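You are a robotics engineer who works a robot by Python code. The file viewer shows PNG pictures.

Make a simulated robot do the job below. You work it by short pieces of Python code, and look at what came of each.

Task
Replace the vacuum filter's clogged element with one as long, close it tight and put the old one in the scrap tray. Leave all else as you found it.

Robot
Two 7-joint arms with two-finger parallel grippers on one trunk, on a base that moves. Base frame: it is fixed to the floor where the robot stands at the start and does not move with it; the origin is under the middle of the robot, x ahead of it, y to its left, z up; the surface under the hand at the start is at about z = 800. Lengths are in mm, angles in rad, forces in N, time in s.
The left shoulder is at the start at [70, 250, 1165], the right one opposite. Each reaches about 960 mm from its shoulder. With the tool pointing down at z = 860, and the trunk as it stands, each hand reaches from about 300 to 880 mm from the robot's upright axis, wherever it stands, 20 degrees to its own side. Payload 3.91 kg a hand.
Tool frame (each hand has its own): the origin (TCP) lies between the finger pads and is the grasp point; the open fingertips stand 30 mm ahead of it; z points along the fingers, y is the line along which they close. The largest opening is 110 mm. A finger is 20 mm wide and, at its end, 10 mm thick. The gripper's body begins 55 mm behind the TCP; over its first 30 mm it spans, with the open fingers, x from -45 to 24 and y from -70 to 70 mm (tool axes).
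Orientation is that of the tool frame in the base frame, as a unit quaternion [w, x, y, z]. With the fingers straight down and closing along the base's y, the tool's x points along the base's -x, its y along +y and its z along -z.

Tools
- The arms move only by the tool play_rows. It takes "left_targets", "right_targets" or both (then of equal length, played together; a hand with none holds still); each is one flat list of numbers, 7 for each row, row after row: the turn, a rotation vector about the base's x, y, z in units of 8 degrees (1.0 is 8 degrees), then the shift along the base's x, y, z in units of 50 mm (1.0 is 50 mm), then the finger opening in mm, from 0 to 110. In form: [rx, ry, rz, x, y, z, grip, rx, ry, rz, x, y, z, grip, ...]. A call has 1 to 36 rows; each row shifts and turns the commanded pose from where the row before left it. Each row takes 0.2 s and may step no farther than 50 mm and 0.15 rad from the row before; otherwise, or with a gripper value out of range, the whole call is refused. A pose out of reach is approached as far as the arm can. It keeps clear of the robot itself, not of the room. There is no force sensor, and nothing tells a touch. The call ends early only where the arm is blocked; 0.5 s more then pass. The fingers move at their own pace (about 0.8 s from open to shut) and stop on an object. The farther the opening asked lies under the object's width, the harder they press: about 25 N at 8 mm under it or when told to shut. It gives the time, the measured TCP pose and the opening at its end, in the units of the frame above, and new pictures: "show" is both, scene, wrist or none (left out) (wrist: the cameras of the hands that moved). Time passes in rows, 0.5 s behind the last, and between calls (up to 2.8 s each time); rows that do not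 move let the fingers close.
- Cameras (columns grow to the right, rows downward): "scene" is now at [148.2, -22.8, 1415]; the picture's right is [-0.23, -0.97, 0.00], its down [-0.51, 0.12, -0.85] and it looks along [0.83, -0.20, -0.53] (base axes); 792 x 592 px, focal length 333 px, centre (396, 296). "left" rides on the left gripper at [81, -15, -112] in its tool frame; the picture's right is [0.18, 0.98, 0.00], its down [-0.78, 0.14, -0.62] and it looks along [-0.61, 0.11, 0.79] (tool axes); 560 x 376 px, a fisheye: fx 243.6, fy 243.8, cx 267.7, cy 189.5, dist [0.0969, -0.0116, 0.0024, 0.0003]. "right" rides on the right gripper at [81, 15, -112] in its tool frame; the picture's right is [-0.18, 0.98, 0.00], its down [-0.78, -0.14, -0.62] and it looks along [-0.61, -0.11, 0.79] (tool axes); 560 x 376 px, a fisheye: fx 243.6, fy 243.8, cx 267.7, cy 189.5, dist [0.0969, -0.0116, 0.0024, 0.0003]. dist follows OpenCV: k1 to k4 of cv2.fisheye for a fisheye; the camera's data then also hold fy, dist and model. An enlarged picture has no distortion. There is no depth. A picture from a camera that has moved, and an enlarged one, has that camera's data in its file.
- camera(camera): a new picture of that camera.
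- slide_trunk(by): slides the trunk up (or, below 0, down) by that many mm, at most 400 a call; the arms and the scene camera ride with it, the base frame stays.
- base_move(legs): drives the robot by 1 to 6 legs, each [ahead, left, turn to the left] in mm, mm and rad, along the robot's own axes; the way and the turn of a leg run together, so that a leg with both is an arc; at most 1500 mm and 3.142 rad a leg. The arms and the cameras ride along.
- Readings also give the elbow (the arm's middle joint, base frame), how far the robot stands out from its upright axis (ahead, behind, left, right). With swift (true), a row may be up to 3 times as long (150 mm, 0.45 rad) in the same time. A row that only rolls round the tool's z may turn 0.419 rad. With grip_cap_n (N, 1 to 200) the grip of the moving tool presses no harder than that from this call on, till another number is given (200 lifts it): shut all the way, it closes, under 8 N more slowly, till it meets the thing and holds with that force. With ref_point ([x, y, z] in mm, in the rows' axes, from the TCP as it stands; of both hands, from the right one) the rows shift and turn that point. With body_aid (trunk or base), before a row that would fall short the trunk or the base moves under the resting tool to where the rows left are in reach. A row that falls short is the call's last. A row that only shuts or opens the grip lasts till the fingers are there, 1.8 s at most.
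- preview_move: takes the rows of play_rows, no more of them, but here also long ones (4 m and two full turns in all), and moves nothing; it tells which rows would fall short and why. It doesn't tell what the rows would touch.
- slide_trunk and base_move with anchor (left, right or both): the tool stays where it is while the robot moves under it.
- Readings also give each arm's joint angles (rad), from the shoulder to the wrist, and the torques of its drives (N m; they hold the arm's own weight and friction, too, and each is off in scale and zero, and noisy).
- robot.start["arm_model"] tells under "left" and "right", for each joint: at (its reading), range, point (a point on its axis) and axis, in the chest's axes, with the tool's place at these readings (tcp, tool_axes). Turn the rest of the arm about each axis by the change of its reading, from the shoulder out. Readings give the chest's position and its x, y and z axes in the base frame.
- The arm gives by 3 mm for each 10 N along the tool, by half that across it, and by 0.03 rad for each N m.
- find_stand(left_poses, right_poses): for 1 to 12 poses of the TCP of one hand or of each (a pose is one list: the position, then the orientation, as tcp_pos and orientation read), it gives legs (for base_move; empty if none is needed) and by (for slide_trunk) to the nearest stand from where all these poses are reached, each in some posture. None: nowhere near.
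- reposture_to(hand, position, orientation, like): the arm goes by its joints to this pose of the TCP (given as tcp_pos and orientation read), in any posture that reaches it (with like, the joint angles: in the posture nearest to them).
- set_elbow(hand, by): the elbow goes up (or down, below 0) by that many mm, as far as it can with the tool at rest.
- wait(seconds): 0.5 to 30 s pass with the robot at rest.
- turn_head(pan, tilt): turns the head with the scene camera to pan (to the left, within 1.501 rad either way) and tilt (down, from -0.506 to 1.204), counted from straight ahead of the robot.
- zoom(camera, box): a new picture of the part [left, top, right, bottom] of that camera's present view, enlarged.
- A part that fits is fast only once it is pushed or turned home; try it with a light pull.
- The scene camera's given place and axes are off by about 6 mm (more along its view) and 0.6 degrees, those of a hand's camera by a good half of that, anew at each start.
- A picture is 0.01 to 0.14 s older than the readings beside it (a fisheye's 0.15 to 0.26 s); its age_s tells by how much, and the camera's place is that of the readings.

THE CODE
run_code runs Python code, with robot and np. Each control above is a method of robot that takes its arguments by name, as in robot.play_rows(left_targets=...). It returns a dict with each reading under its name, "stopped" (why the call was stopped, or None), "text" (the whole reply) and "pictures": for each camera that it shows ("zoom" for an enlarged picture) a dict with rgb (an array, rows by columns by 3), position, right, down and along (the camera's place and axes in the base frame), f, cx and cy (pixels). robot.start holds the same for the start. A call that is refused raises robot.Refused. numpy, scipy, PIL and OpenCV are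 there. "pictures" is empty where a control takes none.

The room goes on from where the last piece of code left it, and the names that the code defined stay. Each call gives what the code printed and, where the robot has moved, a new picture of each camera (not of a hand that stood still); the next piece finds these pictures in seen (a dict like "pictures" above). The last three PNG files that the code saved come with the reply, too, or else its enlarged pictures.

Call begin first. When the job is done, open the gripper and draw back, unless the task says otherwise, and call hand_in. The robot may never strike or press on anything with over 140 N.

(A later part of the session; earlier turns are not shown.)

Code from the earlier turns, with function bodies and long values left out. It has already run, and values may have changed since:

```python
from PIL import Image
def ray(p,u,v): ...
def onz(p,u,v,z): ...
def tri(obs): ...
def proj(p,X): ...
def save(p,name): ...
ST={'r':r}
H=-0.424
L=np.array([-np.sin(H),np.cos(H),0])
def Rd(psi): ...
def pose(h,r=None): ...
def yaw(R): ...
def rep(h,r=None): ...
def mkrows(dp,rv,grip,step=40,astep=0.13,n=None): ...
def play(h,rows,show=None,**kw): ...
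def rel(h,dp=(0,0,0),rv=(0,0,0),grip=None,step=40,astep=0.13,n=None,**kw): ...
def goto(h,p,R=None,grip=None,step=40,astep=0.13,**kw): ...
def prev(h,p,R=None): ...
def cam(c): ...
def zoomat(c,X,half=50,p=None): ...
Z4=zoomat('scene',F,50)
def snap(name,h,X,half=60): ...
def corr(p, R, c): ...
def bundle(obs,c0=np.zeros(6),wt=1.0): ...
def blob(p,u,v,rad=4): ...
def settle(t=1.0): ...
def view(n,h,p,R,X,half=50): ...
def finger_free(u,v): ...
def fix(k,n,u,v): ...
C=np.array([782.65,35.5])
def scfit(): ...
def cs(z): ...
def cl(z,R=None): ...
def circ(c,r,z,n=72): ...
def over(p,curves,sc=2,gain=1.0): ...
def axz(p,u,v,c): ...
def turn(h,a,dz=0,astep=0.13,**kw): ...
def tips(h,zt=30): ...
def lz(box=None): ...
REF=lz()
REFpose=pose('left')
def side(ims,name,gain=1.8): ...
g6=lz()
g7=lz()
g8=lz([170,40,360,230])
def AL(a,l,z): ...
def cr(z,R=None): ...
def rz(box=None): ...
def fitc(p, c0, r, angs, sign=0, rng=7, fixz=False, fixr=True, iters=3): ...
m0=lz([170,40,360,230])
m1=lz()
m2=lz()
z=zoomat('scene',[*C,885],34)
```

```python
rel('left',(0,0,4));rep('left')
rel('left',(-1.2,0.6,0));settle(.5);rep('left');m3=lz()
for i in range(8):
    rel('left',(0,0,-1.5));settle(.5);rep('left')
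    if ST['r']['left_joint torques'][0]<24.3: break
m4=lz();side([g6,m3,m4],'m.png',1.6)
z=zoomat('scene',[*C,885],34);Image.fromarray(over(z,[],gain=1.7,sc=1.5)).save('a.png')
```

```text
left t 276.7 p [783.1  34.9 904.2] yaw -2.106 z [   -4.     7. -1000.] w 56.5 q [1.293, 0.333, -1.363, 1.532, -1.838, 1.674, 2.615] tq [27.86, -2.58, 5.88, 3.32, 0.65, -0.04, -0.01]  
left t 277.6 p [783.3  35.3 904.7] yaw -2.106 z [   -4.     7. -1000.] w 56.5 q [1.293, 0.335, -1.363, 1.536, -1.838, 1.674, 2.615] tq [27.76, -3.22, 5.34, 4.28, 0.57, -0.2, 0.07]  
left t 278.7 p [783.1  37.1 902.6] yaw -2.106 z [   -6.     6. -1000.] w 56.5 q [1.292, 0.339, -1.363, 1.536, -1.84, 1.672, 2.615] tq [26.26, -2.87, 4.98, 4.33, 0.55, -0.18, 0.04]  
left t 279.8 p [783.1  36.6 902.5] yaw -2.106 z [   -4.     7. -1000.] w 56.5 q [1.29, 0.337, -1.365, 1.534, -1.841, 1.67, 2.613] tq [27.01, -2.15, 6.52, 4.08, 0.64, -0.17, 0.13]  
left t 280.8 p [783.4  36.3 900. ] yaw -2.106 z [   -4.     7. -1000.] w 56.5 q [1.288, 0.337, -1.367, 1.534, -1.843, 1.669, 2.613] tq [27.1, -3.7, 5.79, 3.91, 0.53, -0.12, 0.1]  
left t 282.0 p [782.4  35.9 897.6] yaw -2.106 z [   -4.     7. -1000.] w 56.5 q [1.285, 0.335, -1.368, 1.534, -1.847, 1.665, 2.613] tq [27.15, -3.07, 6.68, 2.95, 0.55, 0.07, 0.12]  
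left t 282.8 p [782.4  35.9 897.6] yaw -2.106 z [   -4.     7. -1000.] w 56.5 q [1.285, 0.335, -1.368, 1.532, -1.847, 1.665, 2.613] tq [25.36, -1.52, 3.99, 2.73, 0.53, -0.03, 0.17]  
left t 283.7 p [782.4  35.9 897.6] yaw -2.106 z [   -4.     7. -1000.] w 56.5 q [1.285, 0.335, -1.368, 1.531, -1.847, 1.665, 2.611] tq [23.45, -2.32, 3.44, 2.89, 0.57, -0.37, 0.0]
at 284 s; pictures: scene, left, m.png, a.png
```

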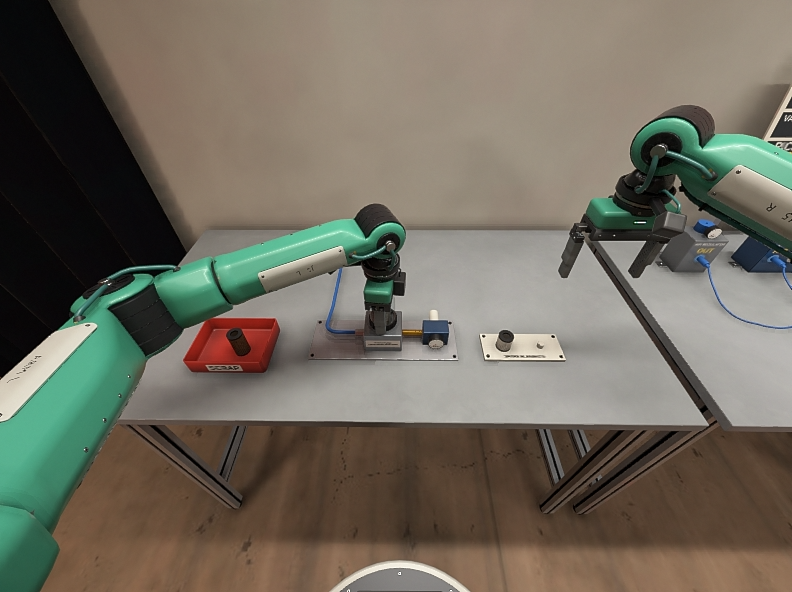

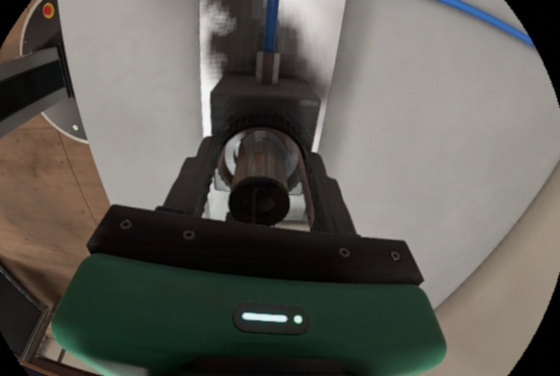

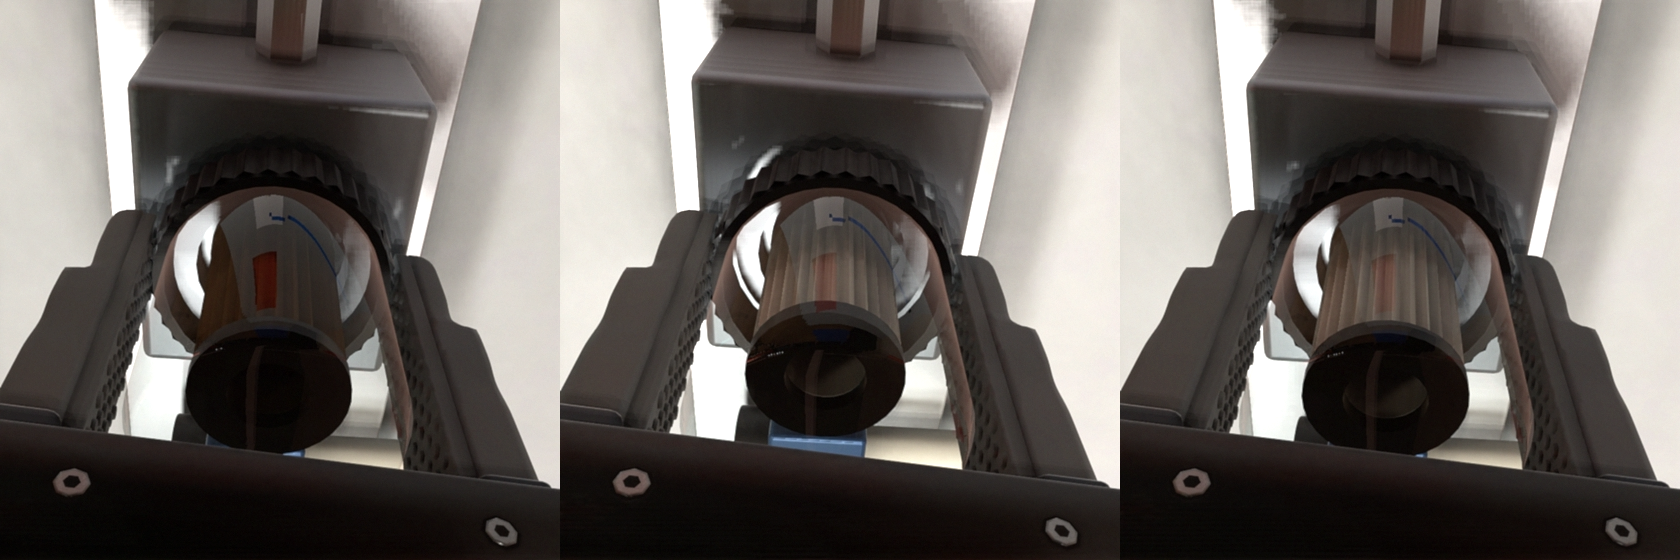

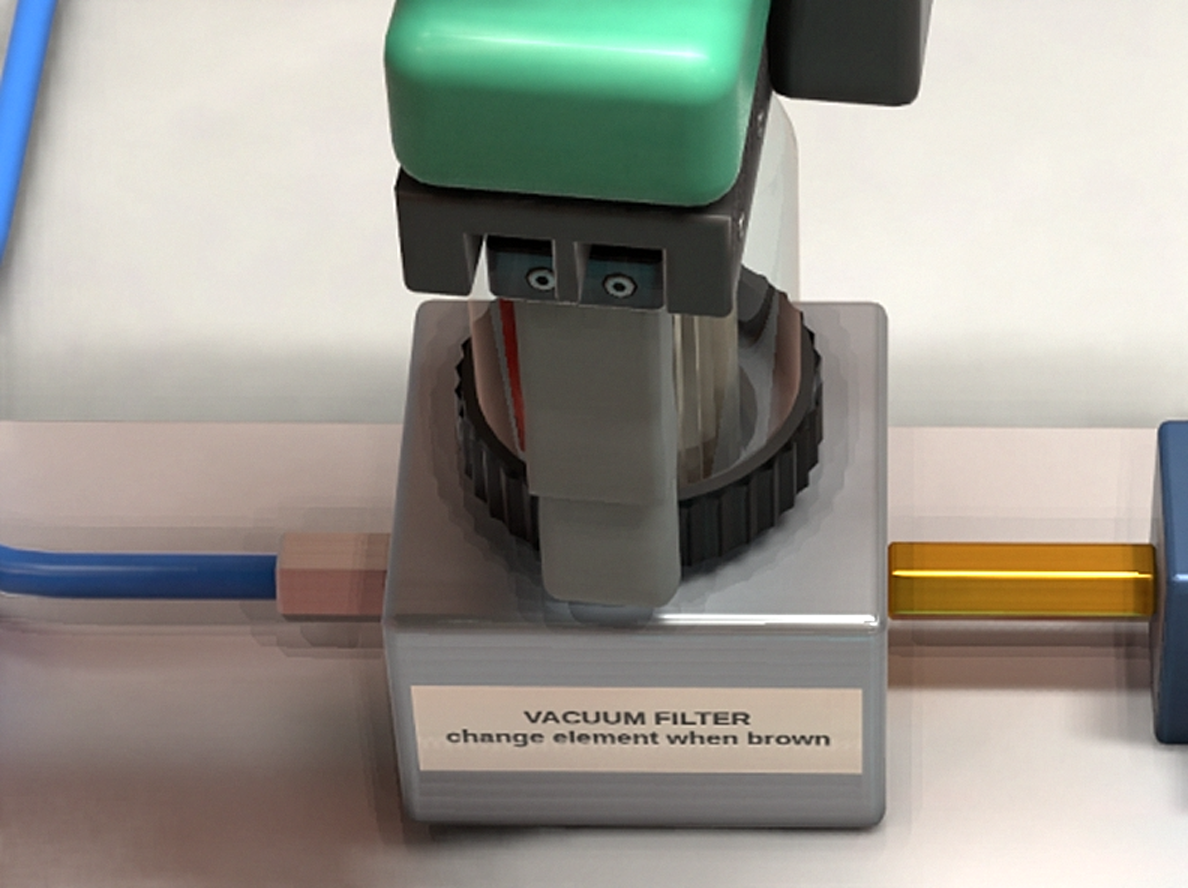

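```python
IN=0
for i in range(11):
    turn('left',-0.48,dz=-0.13,astep=0.1);IN+=.48;rep('left')
    if abs(ST['r']['left_joint torques'][6]-0.08)>0.6: break
settle(.5);n1=lz();side([m4,n1],'m.png',1.6);print(IN)
rel('left',(0,0,4.5),n=3);settle(.5);rep('left')
```

```text
left t 285.1 p [782.2  36.  897.4] yaw -2.580 z [    0.     6. -1000.] w 56.5 q [1.309, 0.339, -1.403, 1.532, -1.824, 1.641, 2.145] tq [23.62, -1.56, 3.23, 2.13, 0.63, -0.31, 0.1]  
left t 286.4 p [782.1  36.3 897.3] yaw -3.064 z [    4.     4. -1000.] w 56.5 q [1.332, 0.344, -1.436, 1.538, -1.805, 1.616, 1.67] tq [25.84, -1.76, 4.23, 3.14, 0.44, -0.03, 0.06]  
left t 287.7 p [781.9  36.1 898.5] yaw 2.745 z [    5.     3. -1000.] w 56.5 q [1.353, 0.349, -1.466, 1.539, -1.785, 1.593, 1.203] tq [25.61, -1.0, 3.74, 1.74, 0.24, -0.2, 0.06]  
left t 289.0 p [782.   36.3 898.3] yaw 2.263 z [    5.    -3. -1000.] w 56.5 q [1.37, 0.353, -1.492, 1.541, -1.766, 1.571, 0.724] tq [25.17, -0.98, 4.37, 2.32, 0.51, -0.13, 0.13]  
left t 290.3 p [782.2  36.5 898.2] yaw 1.786 z [    3.    -3. -1000.] w 56.5 q [1.388, 0.353, -1.515, 1.541, -1.751, 1.552, 0.248] tq [25.75, -3.73, 4.76, 1.79, 0.46, -0.68, -0.03]  
left t 291.6 p [782.3  37.2 895.8] yaw 1.304 z [    2.    -3. -1000.] w 56.5 q [1.403, 0.354, -1.538, 1.539, -1.733, 1.536, -0.23] tq [24.95, -3.98, 4.25, 1.86, 0.71, -0.92, -0.01]  
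left t 292.9 p [782.5  37.1 895.7] yaw 0.825 z [   -0.    -4. -1000.] w 56.5 q [1.417, 0.356, -1.557, 1.541, -1.717, 1.52, -0.709] tq [25.69, -2.07, 3.71, 3.56, 0.92, 0.56, 0.14]  
left t 294.3 p [782.6  36.9 895.5] yaw 0.338 z [   -3.    -7. -1000.] w 56.5 q [1.429, 0.356, -1.574, 1.539, -1.703, 1.508, -1.196] tq [25.43, -3.05, 4.72, 3.62, 1.27, 0.27, 0.18]  
left t 295.7 p [782.7  36.7 895.4] yaw -0.140 z [   -4.    -2. -1000.] w 56.5 q [1.442, 0.354, -1.59, 1.538, -1.691, 1.497, -1.674] tq [24.94, -2.35, 4.0, 2.95, 1.1, 0.45, 0.04]  
left t 297.0 p [783.   35.7 895.9] yaw -0.618 z [   -5.     4. -1000.] w 56.5 q [1.452, 0.353, -1.606, 1.536, -1.681, 1.489, -2.15] tq [25.87, -2.78, 3.81, 2.58, 1.16, 0.66, 0.05]  
left t 298.3 p [782.9  35.5 895.7] yaw -1.098 z [   -2.     1. -1000.] w 56.5 q [1.461, 0.351, -1.62, 1.534, -1.672, 1.48, -2.627] tq [24.41, -2.67, 4.5, 3.05, 1.07, 0.69, -0.06]  
5.280000000000001
left t 300.0 p [782.9  35.5 895.8] yaw -1.098 z [   -2.     1. -1000.] w 56.5 q [1.463, 0.353, -1.62, 1.539, -1.672, 1.48, -2.625] tq [30.0, -2.04, 7.12, 3.07, 1.35, 1.12, -0.03]
at 300 s; pictures: scene, left, m.png
```

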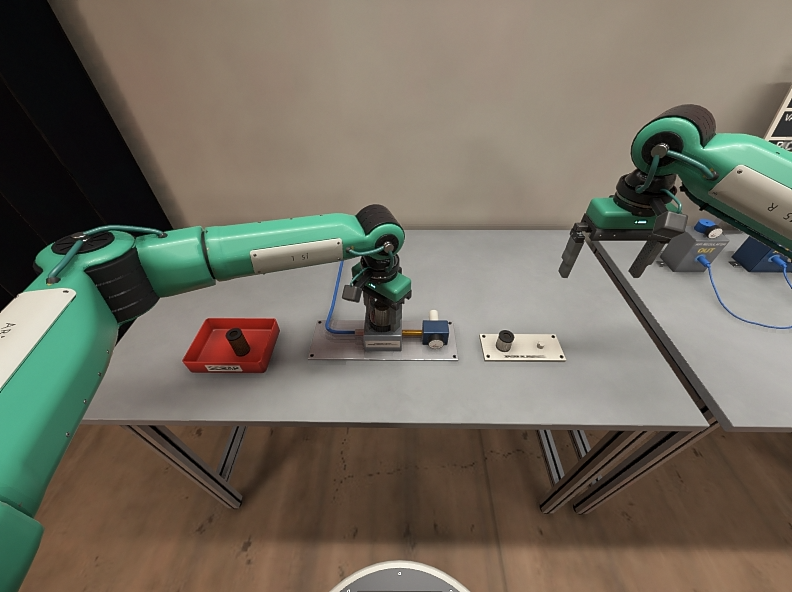

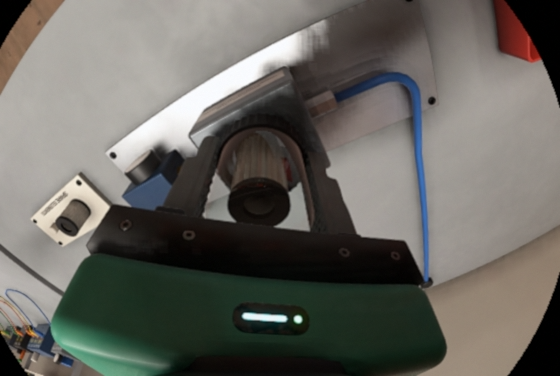

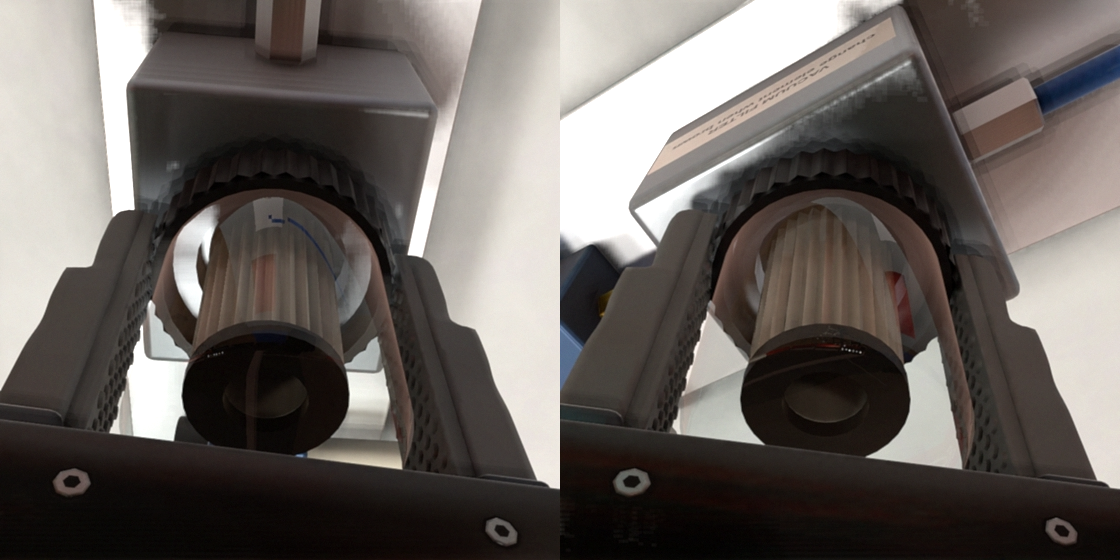

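```python
rel('left',(0,0,-2.3));rel('left',grip=80);rep('left')
turn('left',5.25,astep=0.3);settle(.5);rep('left')
goto('left',[782.6,36.3,896.2],Rd(4.15),grip=62);settle(.5);rep('left');print(ST['r']['left_elbow'])
rel('left',grip=0);settle(.5);rep('left');n2=lz()
for i in range(11):
    turn('left',-0.48,dz=-0.16,astep=0.1);IN+=.48;rep('left')
    if abs(ST['r']['left_joint torques'][6]-0.08)>0.5: break
settle(.5);n3=lz();side([n2,n3],'m.png',1.6);print(IN)
```

```text
left t 301.1 p [782.9  36.4 896.5] yaw -1.098 z [   -2.     4. -1000.] w 80.3 q [1.463, 0.351, -1.62, 1.538, -1.67, 1.482, -2.627] tq [27.26, -3.23, 5.88, 1.58, 0.74, -0.1, -0.1]  
left t 305.7 p [782.7  36.  896.8] yaw -2.136 z [   -0.     4. -1000.] w 80.3 q [1.299, 0.339, -1.386, 1.538, -1.833, 1.653, 2.59] tq [28.01, -3.86, 5.28, 3.55, 0.54, -0.12, 0.06]  
left t 306.9 p [782.7  36.5 896.1] yaw -2.138 z [    1.    -6. -1000.] w 62.3 q [1.295, 0.346, -1.386, 1.545, -1.84, 1.644, 2.592] tq [27.2, -3.79, 5.44, 4.44, 0.51, -0.16, 0.15]  
[763.7, 410.0, 1066.8]
left t 308.4 p [783.4  36.3 896. ] yaw -2.134 z [    4.    -3. -1000.] w 56.2 q [1.295, 0.346, -1.386, 1.545, -1.84, 1.644, 2.592] tq [26.94, -3.8, 4.81, 4.76, 1.19, 0.45, 0.19]  
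left t 309.8 p [782.1  37.5 896.7] yaw -2.609 z [    2.    -6. -1000.] w 56.2 q [1.318, 0.349, -1.417, 1.543, -1.815, 1.621, 2.124] tq [26.07, -2.45, 4.46, 5.32, 1.36, 0.23, -0.15]  
left t 311.1 p [782.2  37.3 896.5] yaw -3.088 z [   -2.    -4. -1000.] w 56.2 q [1.339, 0.351, -1.447, 1.541, -1.792, 1.6, 1.648] tq [26.1, -2.54, 4.1, 4.17, 1.3, 0.37, 0.02]  
left t 312.4 p [782.2  37.2 896.4] yaw 2.712 z [   -3.    -3. -1000.] w 56.2 q [1.36, 0.353, -1.475, 1.541, -1.772, 1.581, 1.168] tq [27.85, -2.95, 5.14, 4.86, 1.38, 0.32, 0.09]  
left t 313.8 p [782.1  37.1 896.2] yaw 2.237 z [   -6.     1. -1000.] w 56.2 q [1.377, 0.353, -1.499, 1.539, -1.754, 1.566, 0.696] tq [27.61, -3.49, 4.97, 5.34, 1.37, 0.44, 0.14]  
left t 315.2 p [783.1  36.  894.5] yaw 1.751 z [   -3.     3. -1000.] w 56.2 q [1.393, 0.353, -1.522, 1.539, -1.738, 1.55, 0.213] tq [27.44, -2.72, 5.05, 4.05, 1.49, 0.5, 0.08]  
left t 316.6 p [783.   36.  894.3] yaw 1.277 z [   -3.     0. -1000.] w 56.2 q [1.408, 0.353, -1.543, 1.538, -1.726, 1.536, -0.258] tq [27.33, -3.57, 5.7, 4.16, 1.37, 0.32, -0.09]  
left t 318.0 p [782.9  36.  894.2] yaw 0.797 z [   -1.     2. -1000.] w 56.2 q [1.422, 0.353, -1.564, 1.538, -1.712, 1.522, -0.737] tq [29.72, -2.74, 6.16, 3.01, 0.86, 0.28, 0.07]  
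left t 319.7 p [782.8  36.1 894. ] yaw 0.315 z [    2.     2. -1000.] w 56.2 q [1.435, 0.353, -1.581, 1.538, -1.702, 1.51, -1.215] tq [30.17, -1.97, 7.67, 2.41, 0.68, 0.18, 0.19]  
left t 321.2 p [781.4  36.3 895.6] yaw -0.170 z [    2.     2. -1000.] w 56.2 q [1.445, 0.353, -1.597, 1.541, -1.693, 1.497, -1.696] tq [33.91, -2.15, 8.28, 1.98, 0.28, -0.11, 0.02]  
left t 322.6 p [781.4  36.4 895.4] yaw -0.649 z [    3.     1. -1000.] w 56.2 q [1.456, 0.353, -1.611, 1.541, -1.682, 1.485, -2.175] tq [33.12, -1.85, 8.83, 2.37, 0.42, -0.14, -0.05]  
left t 324.0 p [781.5  36.5 895.3] yaw -1.129 z [   -1.    -2. -1000.] w 56.2 q [1.464, 0.353, -1.623, 1.541, -1.674, 1.477, -2.653] tq [32.96, -2.98, 8.87, 1.52, 0.27, -0.18, 0.06]  
10.560000000000006
at 324 s; pictures: scene, m.png
```

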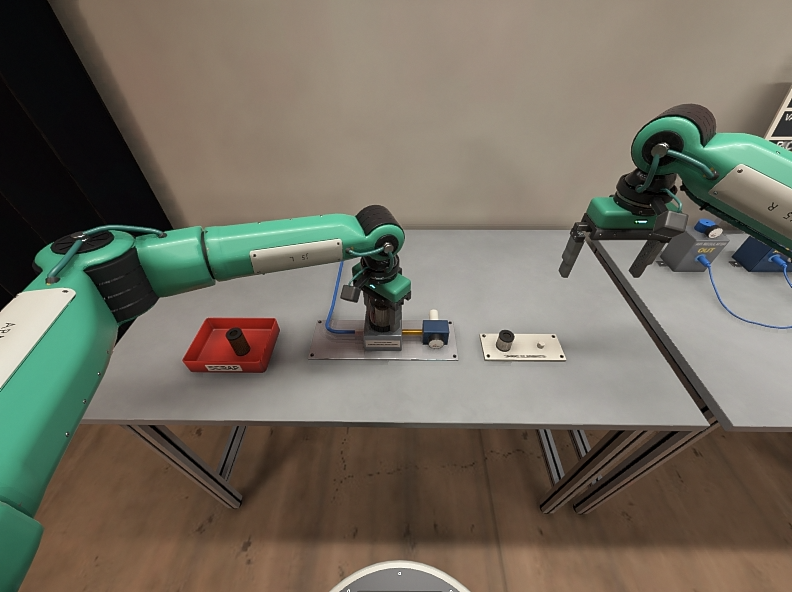

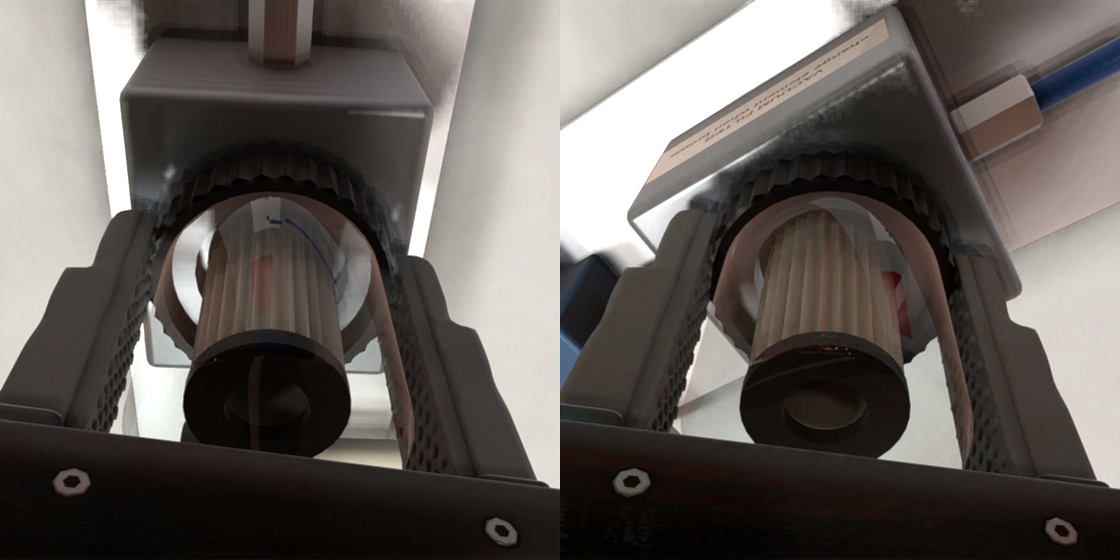

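```python
rel('left',(0,0,-2.5));rel('left',grip=80);settle(.5);rep('left')
turn('left',3.6,astep=0.3);settle(.5);rep('left')
goto('left',[782.5,36.4,895.0],Rd(2.45),grip=62);settle(.5);rep('left')
rel('left',grip=0);settle(.5);rep('left');n4=lz();y0=yaw(pose('left')[1]);frames=[n4];cmd=0
for i in range(3):
    turn('left',-0.45,dz=-0.15,astep=0.1);cmd+=.45;rep('left')
    if ST['r']['left_joint torques'][6]<-0.3: break
for i in range(16):
    if ST['r']['left_joint torques'][6]<-0.45: break
    turn('left',-0.08,dz=-0.03,astep=0.04);cmd+=.08;print('%.2f'%cmd,end=' ');rep('left')
settle(.5);n5=lz();side([n4,n5],'m.png',1.8);print(IN+cmd)
```

```text
left t 326.8 p [781.5  36.3 893.6] yaw -1.129 z [    0.     0. -1000.] w 80.2 q [1.463, 0.353, -1.623, 1.541, -1.674, 1.477, -2.653] tq [26.35, -2.15, 6.53, 1.71, 0.69, -0.13, 0.14]  
left t 330.1 p [782.1  37.1 894. ] yaw 2.469 z [    1.     4. -1000.] w 80.2 q [1.36, 0.349, -1.484, 1.536, -1.772, 1.578, 0.927] tq [27.36, -3.08, 5.65, 2.46, 0.63, -0.2, 0.0]  
left t 331.3 p [783.4  35.3 895.8] yaw 2.454 z [   -6.    -4. -1000.] w 62.5 q [1.36, 0.351, -1.48, 1.534, -1.768, 1.574, 0.906] tq [26.49, -3.22, 6.16, 3.56, 0.58, -0.24, 0.27]  
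left t 332.8 p [783.8  35.7 895.7] yaw 2.454 z [   -8.    -4. -1000.] w 56.9 q [1.36, 0.349, -1.48, 1.531, -1.766, 1.576, 0.906] tq [27.26, -4.76, 5.48, 2.78, 0.72, -0.97, -0.03]  
left t 334.2 p [783.6  35.4 895.6] yaw 2.007 z [   -8.     3. -1000.] w 56.9 q [1.377, 0.349, -1.504, 1.531, -1.751, 1.562, 0.463] tq [27.03, -3.53, 4.51, 4.58, 1.19, 0.1, 0.02]  
left t 335.6 p [783.3  35.3 895.4] yaw 1.550 z [   -6.     3. -1000.] w 56.9 q [1.393, 0.347, -1.527, 1.531, -1.735, 1.55, 0.009] tq [27.55, -3.65, 4.96, 2.72, 0.72, 0.13, 0.12]  
left t 336.8 p [782.1  34.7 894.8] yaw 1.106 z [   -7.     3. -1000.] w 56.9 q [1.405, 0.349, -1.545, 1.531, -1.723, 1.534, -0.433] tq [28.94, -2.8, 5.5, 2.44, 0.66, -0.18, 0.12]  
1.43 left t 337.5 p [782.1  34.7 894.8] yaw 1.024 z [   -5.     4. -1000.] w 56.9 q [1.408, 0.349, -1.548, 1.531, -1.721, 1.532, -0.513] tq [27.98, -1.88, 4.76, 3.49, 0.62, -0.18, 0.08]  
1.51 left t 338.2 p [782.   34.8 894.7] yaw 0.944 z [   -5.     6. -1000.] w 56.9 q [1.41, 0.349, -1.552, 1.531, -1.719, 1.531, -0.592] tq [28.06, -3.06, 5.0, 2.24, 0.54, -0.05, 0.18]  
1.59 left t 338.9 p [782.   34.8 894.7] yaw 0.867 z [   -4.     5. -1000.] w 56.9 q [1.412, 0.349, -1.555, 1.531, -1.717, 1.527, -0.668] tq [27.6, -3.29, 5.76, 2.17, 0.59, -0.13, -0.01]  
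1.67 left t 339.8 p [781.9  34.8 894.7] yaw 0.782 z [   -5.     7. -1000.] w 56.9 q [1.415, 0.349, -1.559, 1.531, -1.714, 1.525, -0.752] tq [28.41, -3.57, 4.7, 2.25, 0.57, -0.12, -0.03]  
1.75 left t 340.4 p [781.9  34.8 894.7] yaw 0.711 z [   -7.     6. -1000.] w 56.8 q [1.417, 0.349, -1.562, 1.531, -1.712, 1.524, -0.826] tq [28.22, -3.0, 5.84, 2.15, 0.63, -0.18, -0.13]  
1.83 left t 341.1 p [781.9  34.8 894.6] yaw 0.633 z [   -6.     4. -1000.] w 56.9 q [1.419, 0.349, -1.566, 1.531, -1.71, 1.522, -0.902] tq [27.52, -2.63, 5.75, 2.29, 0.58, -0.09, -0.26]  
1.91 left t 341.9 p [781.8  34.9 894.6] yaw 0.553 z [   -2.     8. -1000.] w 56.8 q [1.421, 0.349, -1.569, 1.532, -1.71, 1.52, -0.981] tq [27.67, -2.54, 4.51, 2.54, 0.55, -0.14, -0.2]  
1.99 left t 342.5 p [781.8  34.9 894.6] yaw 0.481 z [   -6.     7. -1000.] w 56.8 q [1.424, 0.349, -1.571, 1.532, -1.709, 1.518, -1.056] tq [28.71, -2.88, 5.48, 2.96, 0.52, -0.21, -0.24]  
2.07 left t 343.3 p [782.1  35.1 894.6] yaw 0.413 z [   -2.     8. -1000.] w 57.1 q [1.426, 0.349, -1.574, 1.532, -1.707, 1.517, -1.121] tq [28.06, -3.93, 4.81, 3.0, 0.53, -0.03, -1.03]  
12.630000000000006
at 344 s; pictures: scene, left, m.png
```

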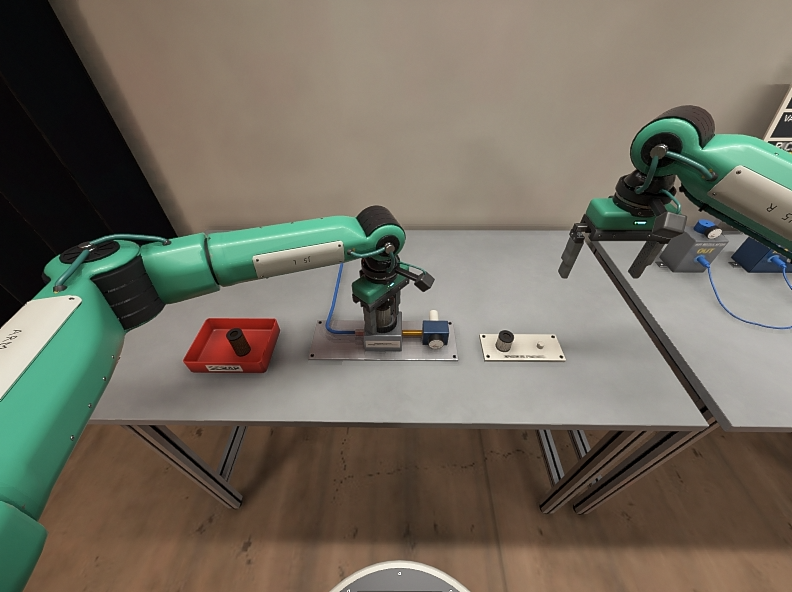

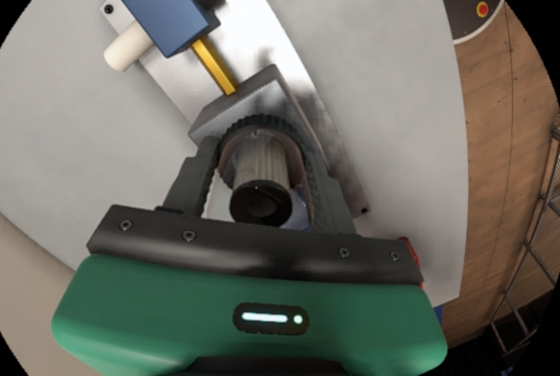

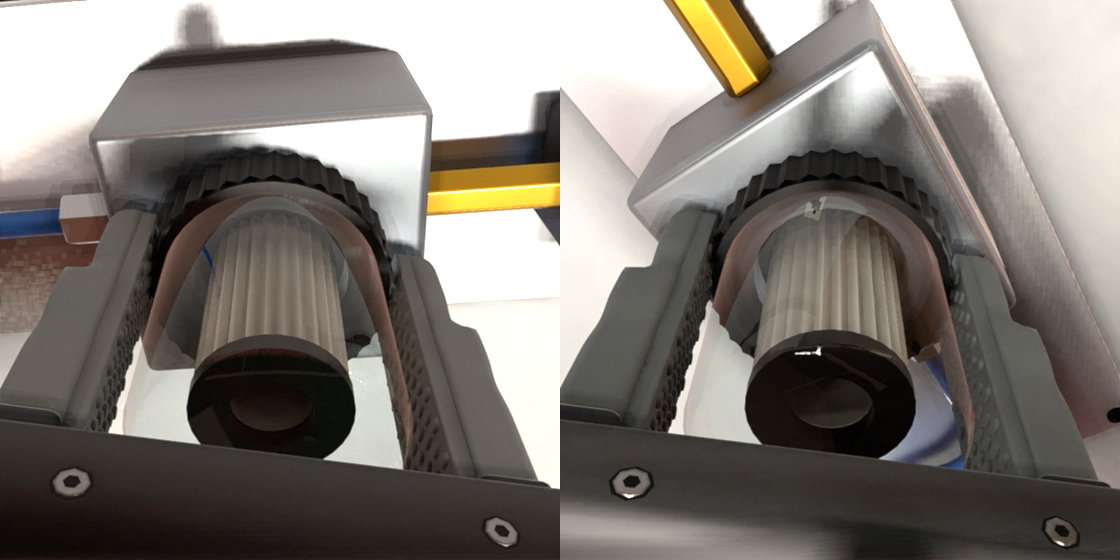

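```python
rel('left',grip=85);settle(.5);rep('left')
rel('left',(0,0,10),step=5)
goto('left',REFpose[0]+[0,0,10],REFpose[1],astep=0.25);settle(.5)
goto('left',REFpose[0],REFpose[1],step=5);settle(1);rep('left')
n6=lz();side([REF,n6],'m.png',1.8)
Image.fromarray(np.clip(np.stack([np.asarray(REF['rgb']).mean(2),np.asarray(n6['rgb']).mean(2),np.asarray(n6['rgb']).mean(2)],2)*2.6,0,255).astype(np.uint8)).resize((1120,1120)).save('b.png')
rel('left',(0,0,130),step=20);rep('left')
goto('left',AL(720,560,1060),Rd(H),grip=110,step=30);settle(1);rep('left')
zf=robot.zoom(camera='scene',box=[315,262,448,362])['pictures']['zoom'];side([Z4,zf],'a.png',1.5)
```

```text
left t 344.8 p [782.1  35.1 894.7] yaw 0.384 z [   -2.     8. -1000.] w 84.9 q [1.426, 0.349, -1.576, 1.531, -1.705, 1.517, -1.148] tq [27.89, -2.44, 5.41, 2.07, 0.59, -0.07, 0.14]  
left t 349.6 p [781.5  35.6 894.7] yaw -1.132 z [    0.    -7. -1000.] w 84.9 q [1.454, 0.354, -1.614, 1.541, -1.682, 1.473, -2.655] tq [27.41, -3.1, 5.75, 2.34, 0.57, -0.18, -0.06]  
left t 351.5 p [ 781.8   37.3 1025.4] yaw -1.132 z [    0.    -7. -1000.] w 84.9 q [1.635, 0.36, -1.525, 1.555, -1.517, 1.63, -2.651] tq [27.51, -2.12, 6.18, 0.13, 0.67, -0.08, 0.15]  
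left t 354.5 p [ 888.   212.5 1060.8] yaw -0.421 z [    6.    -1. -1000.] w 110.1 q [1.674, 0.74, -1.494, 1.607, -1.496, 1.709, -2.271] tq [24.32, -4.19, 5.88, -0.15, 0.59, -0.22, 0.02]
at 355 s; pictures: scene, left, m.png, b.png, a.png
```

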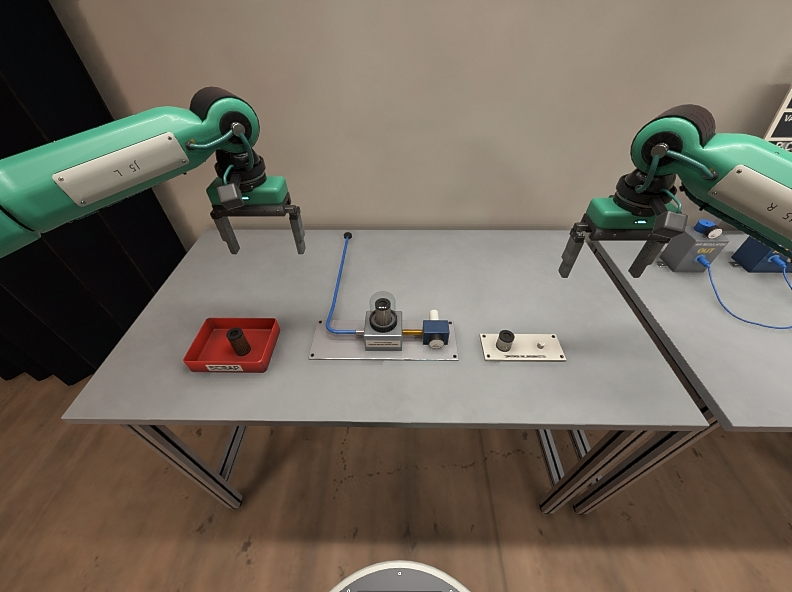

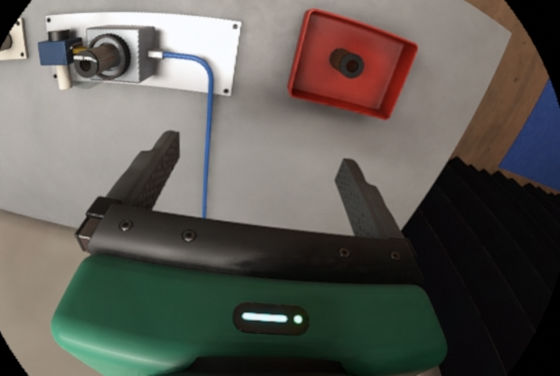

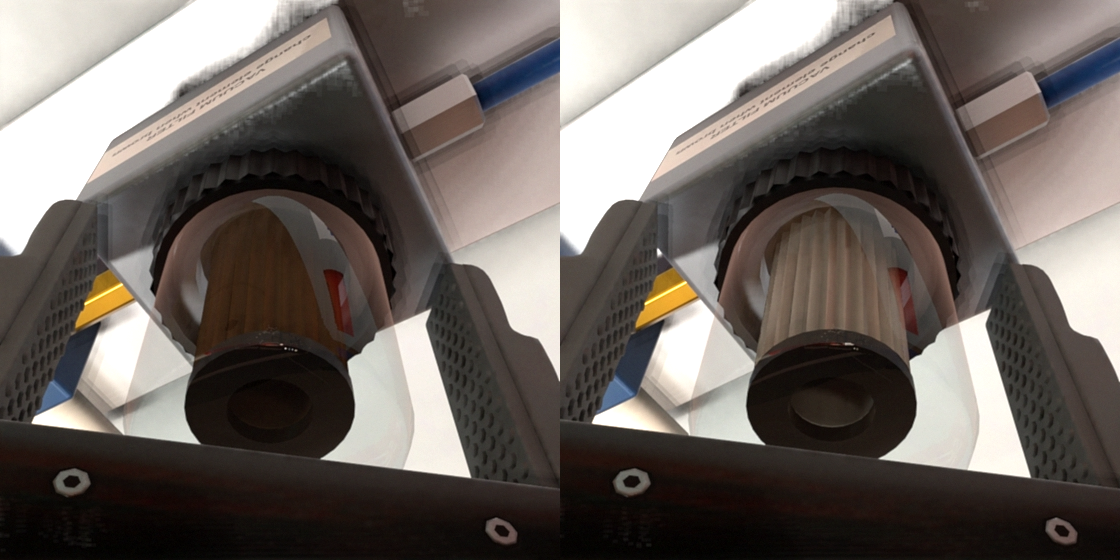

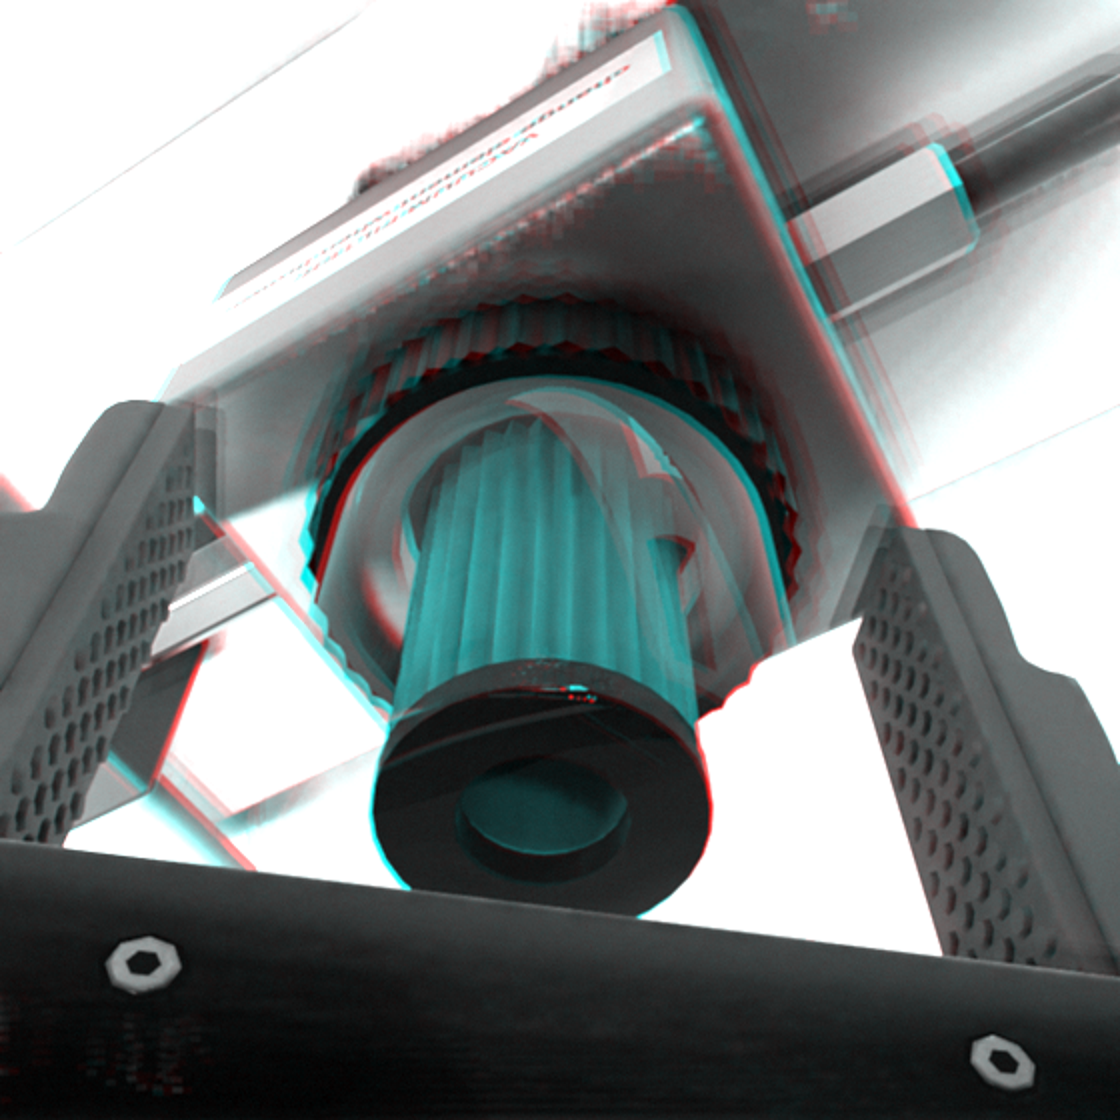

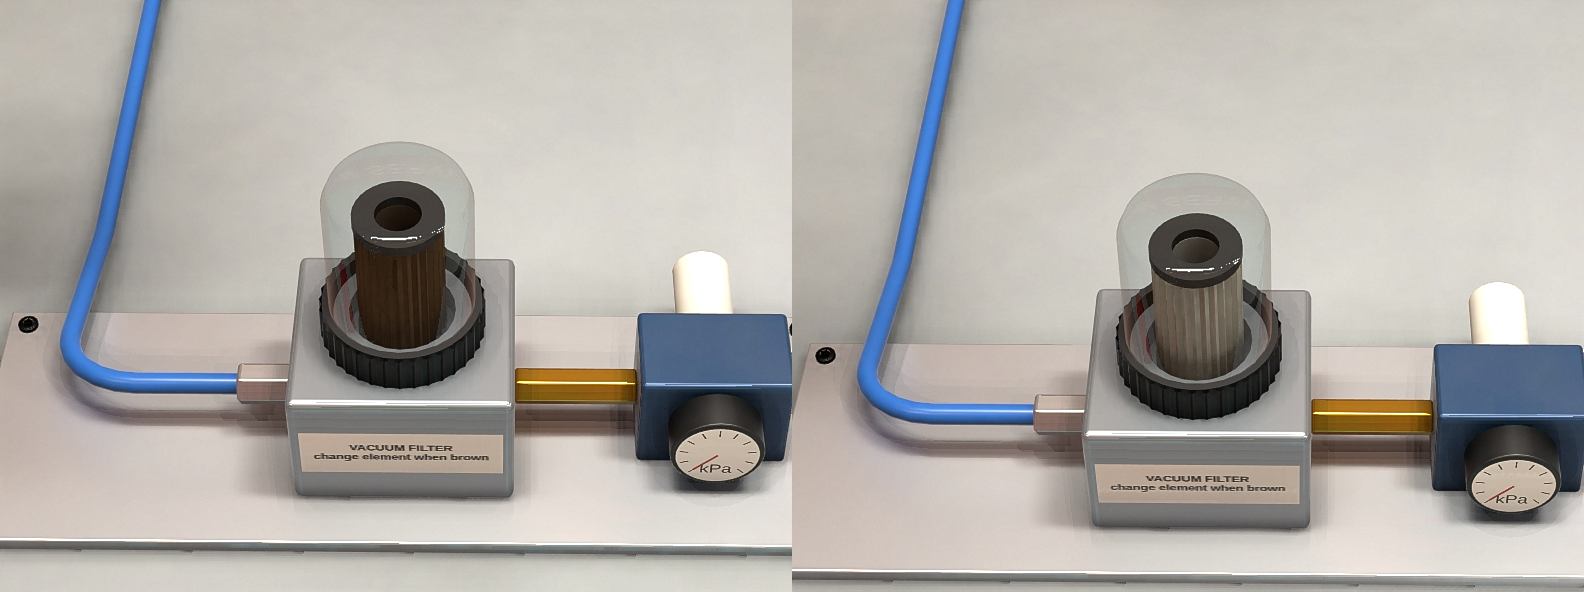

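Request:
hand_in()

```text
Handed in.
```

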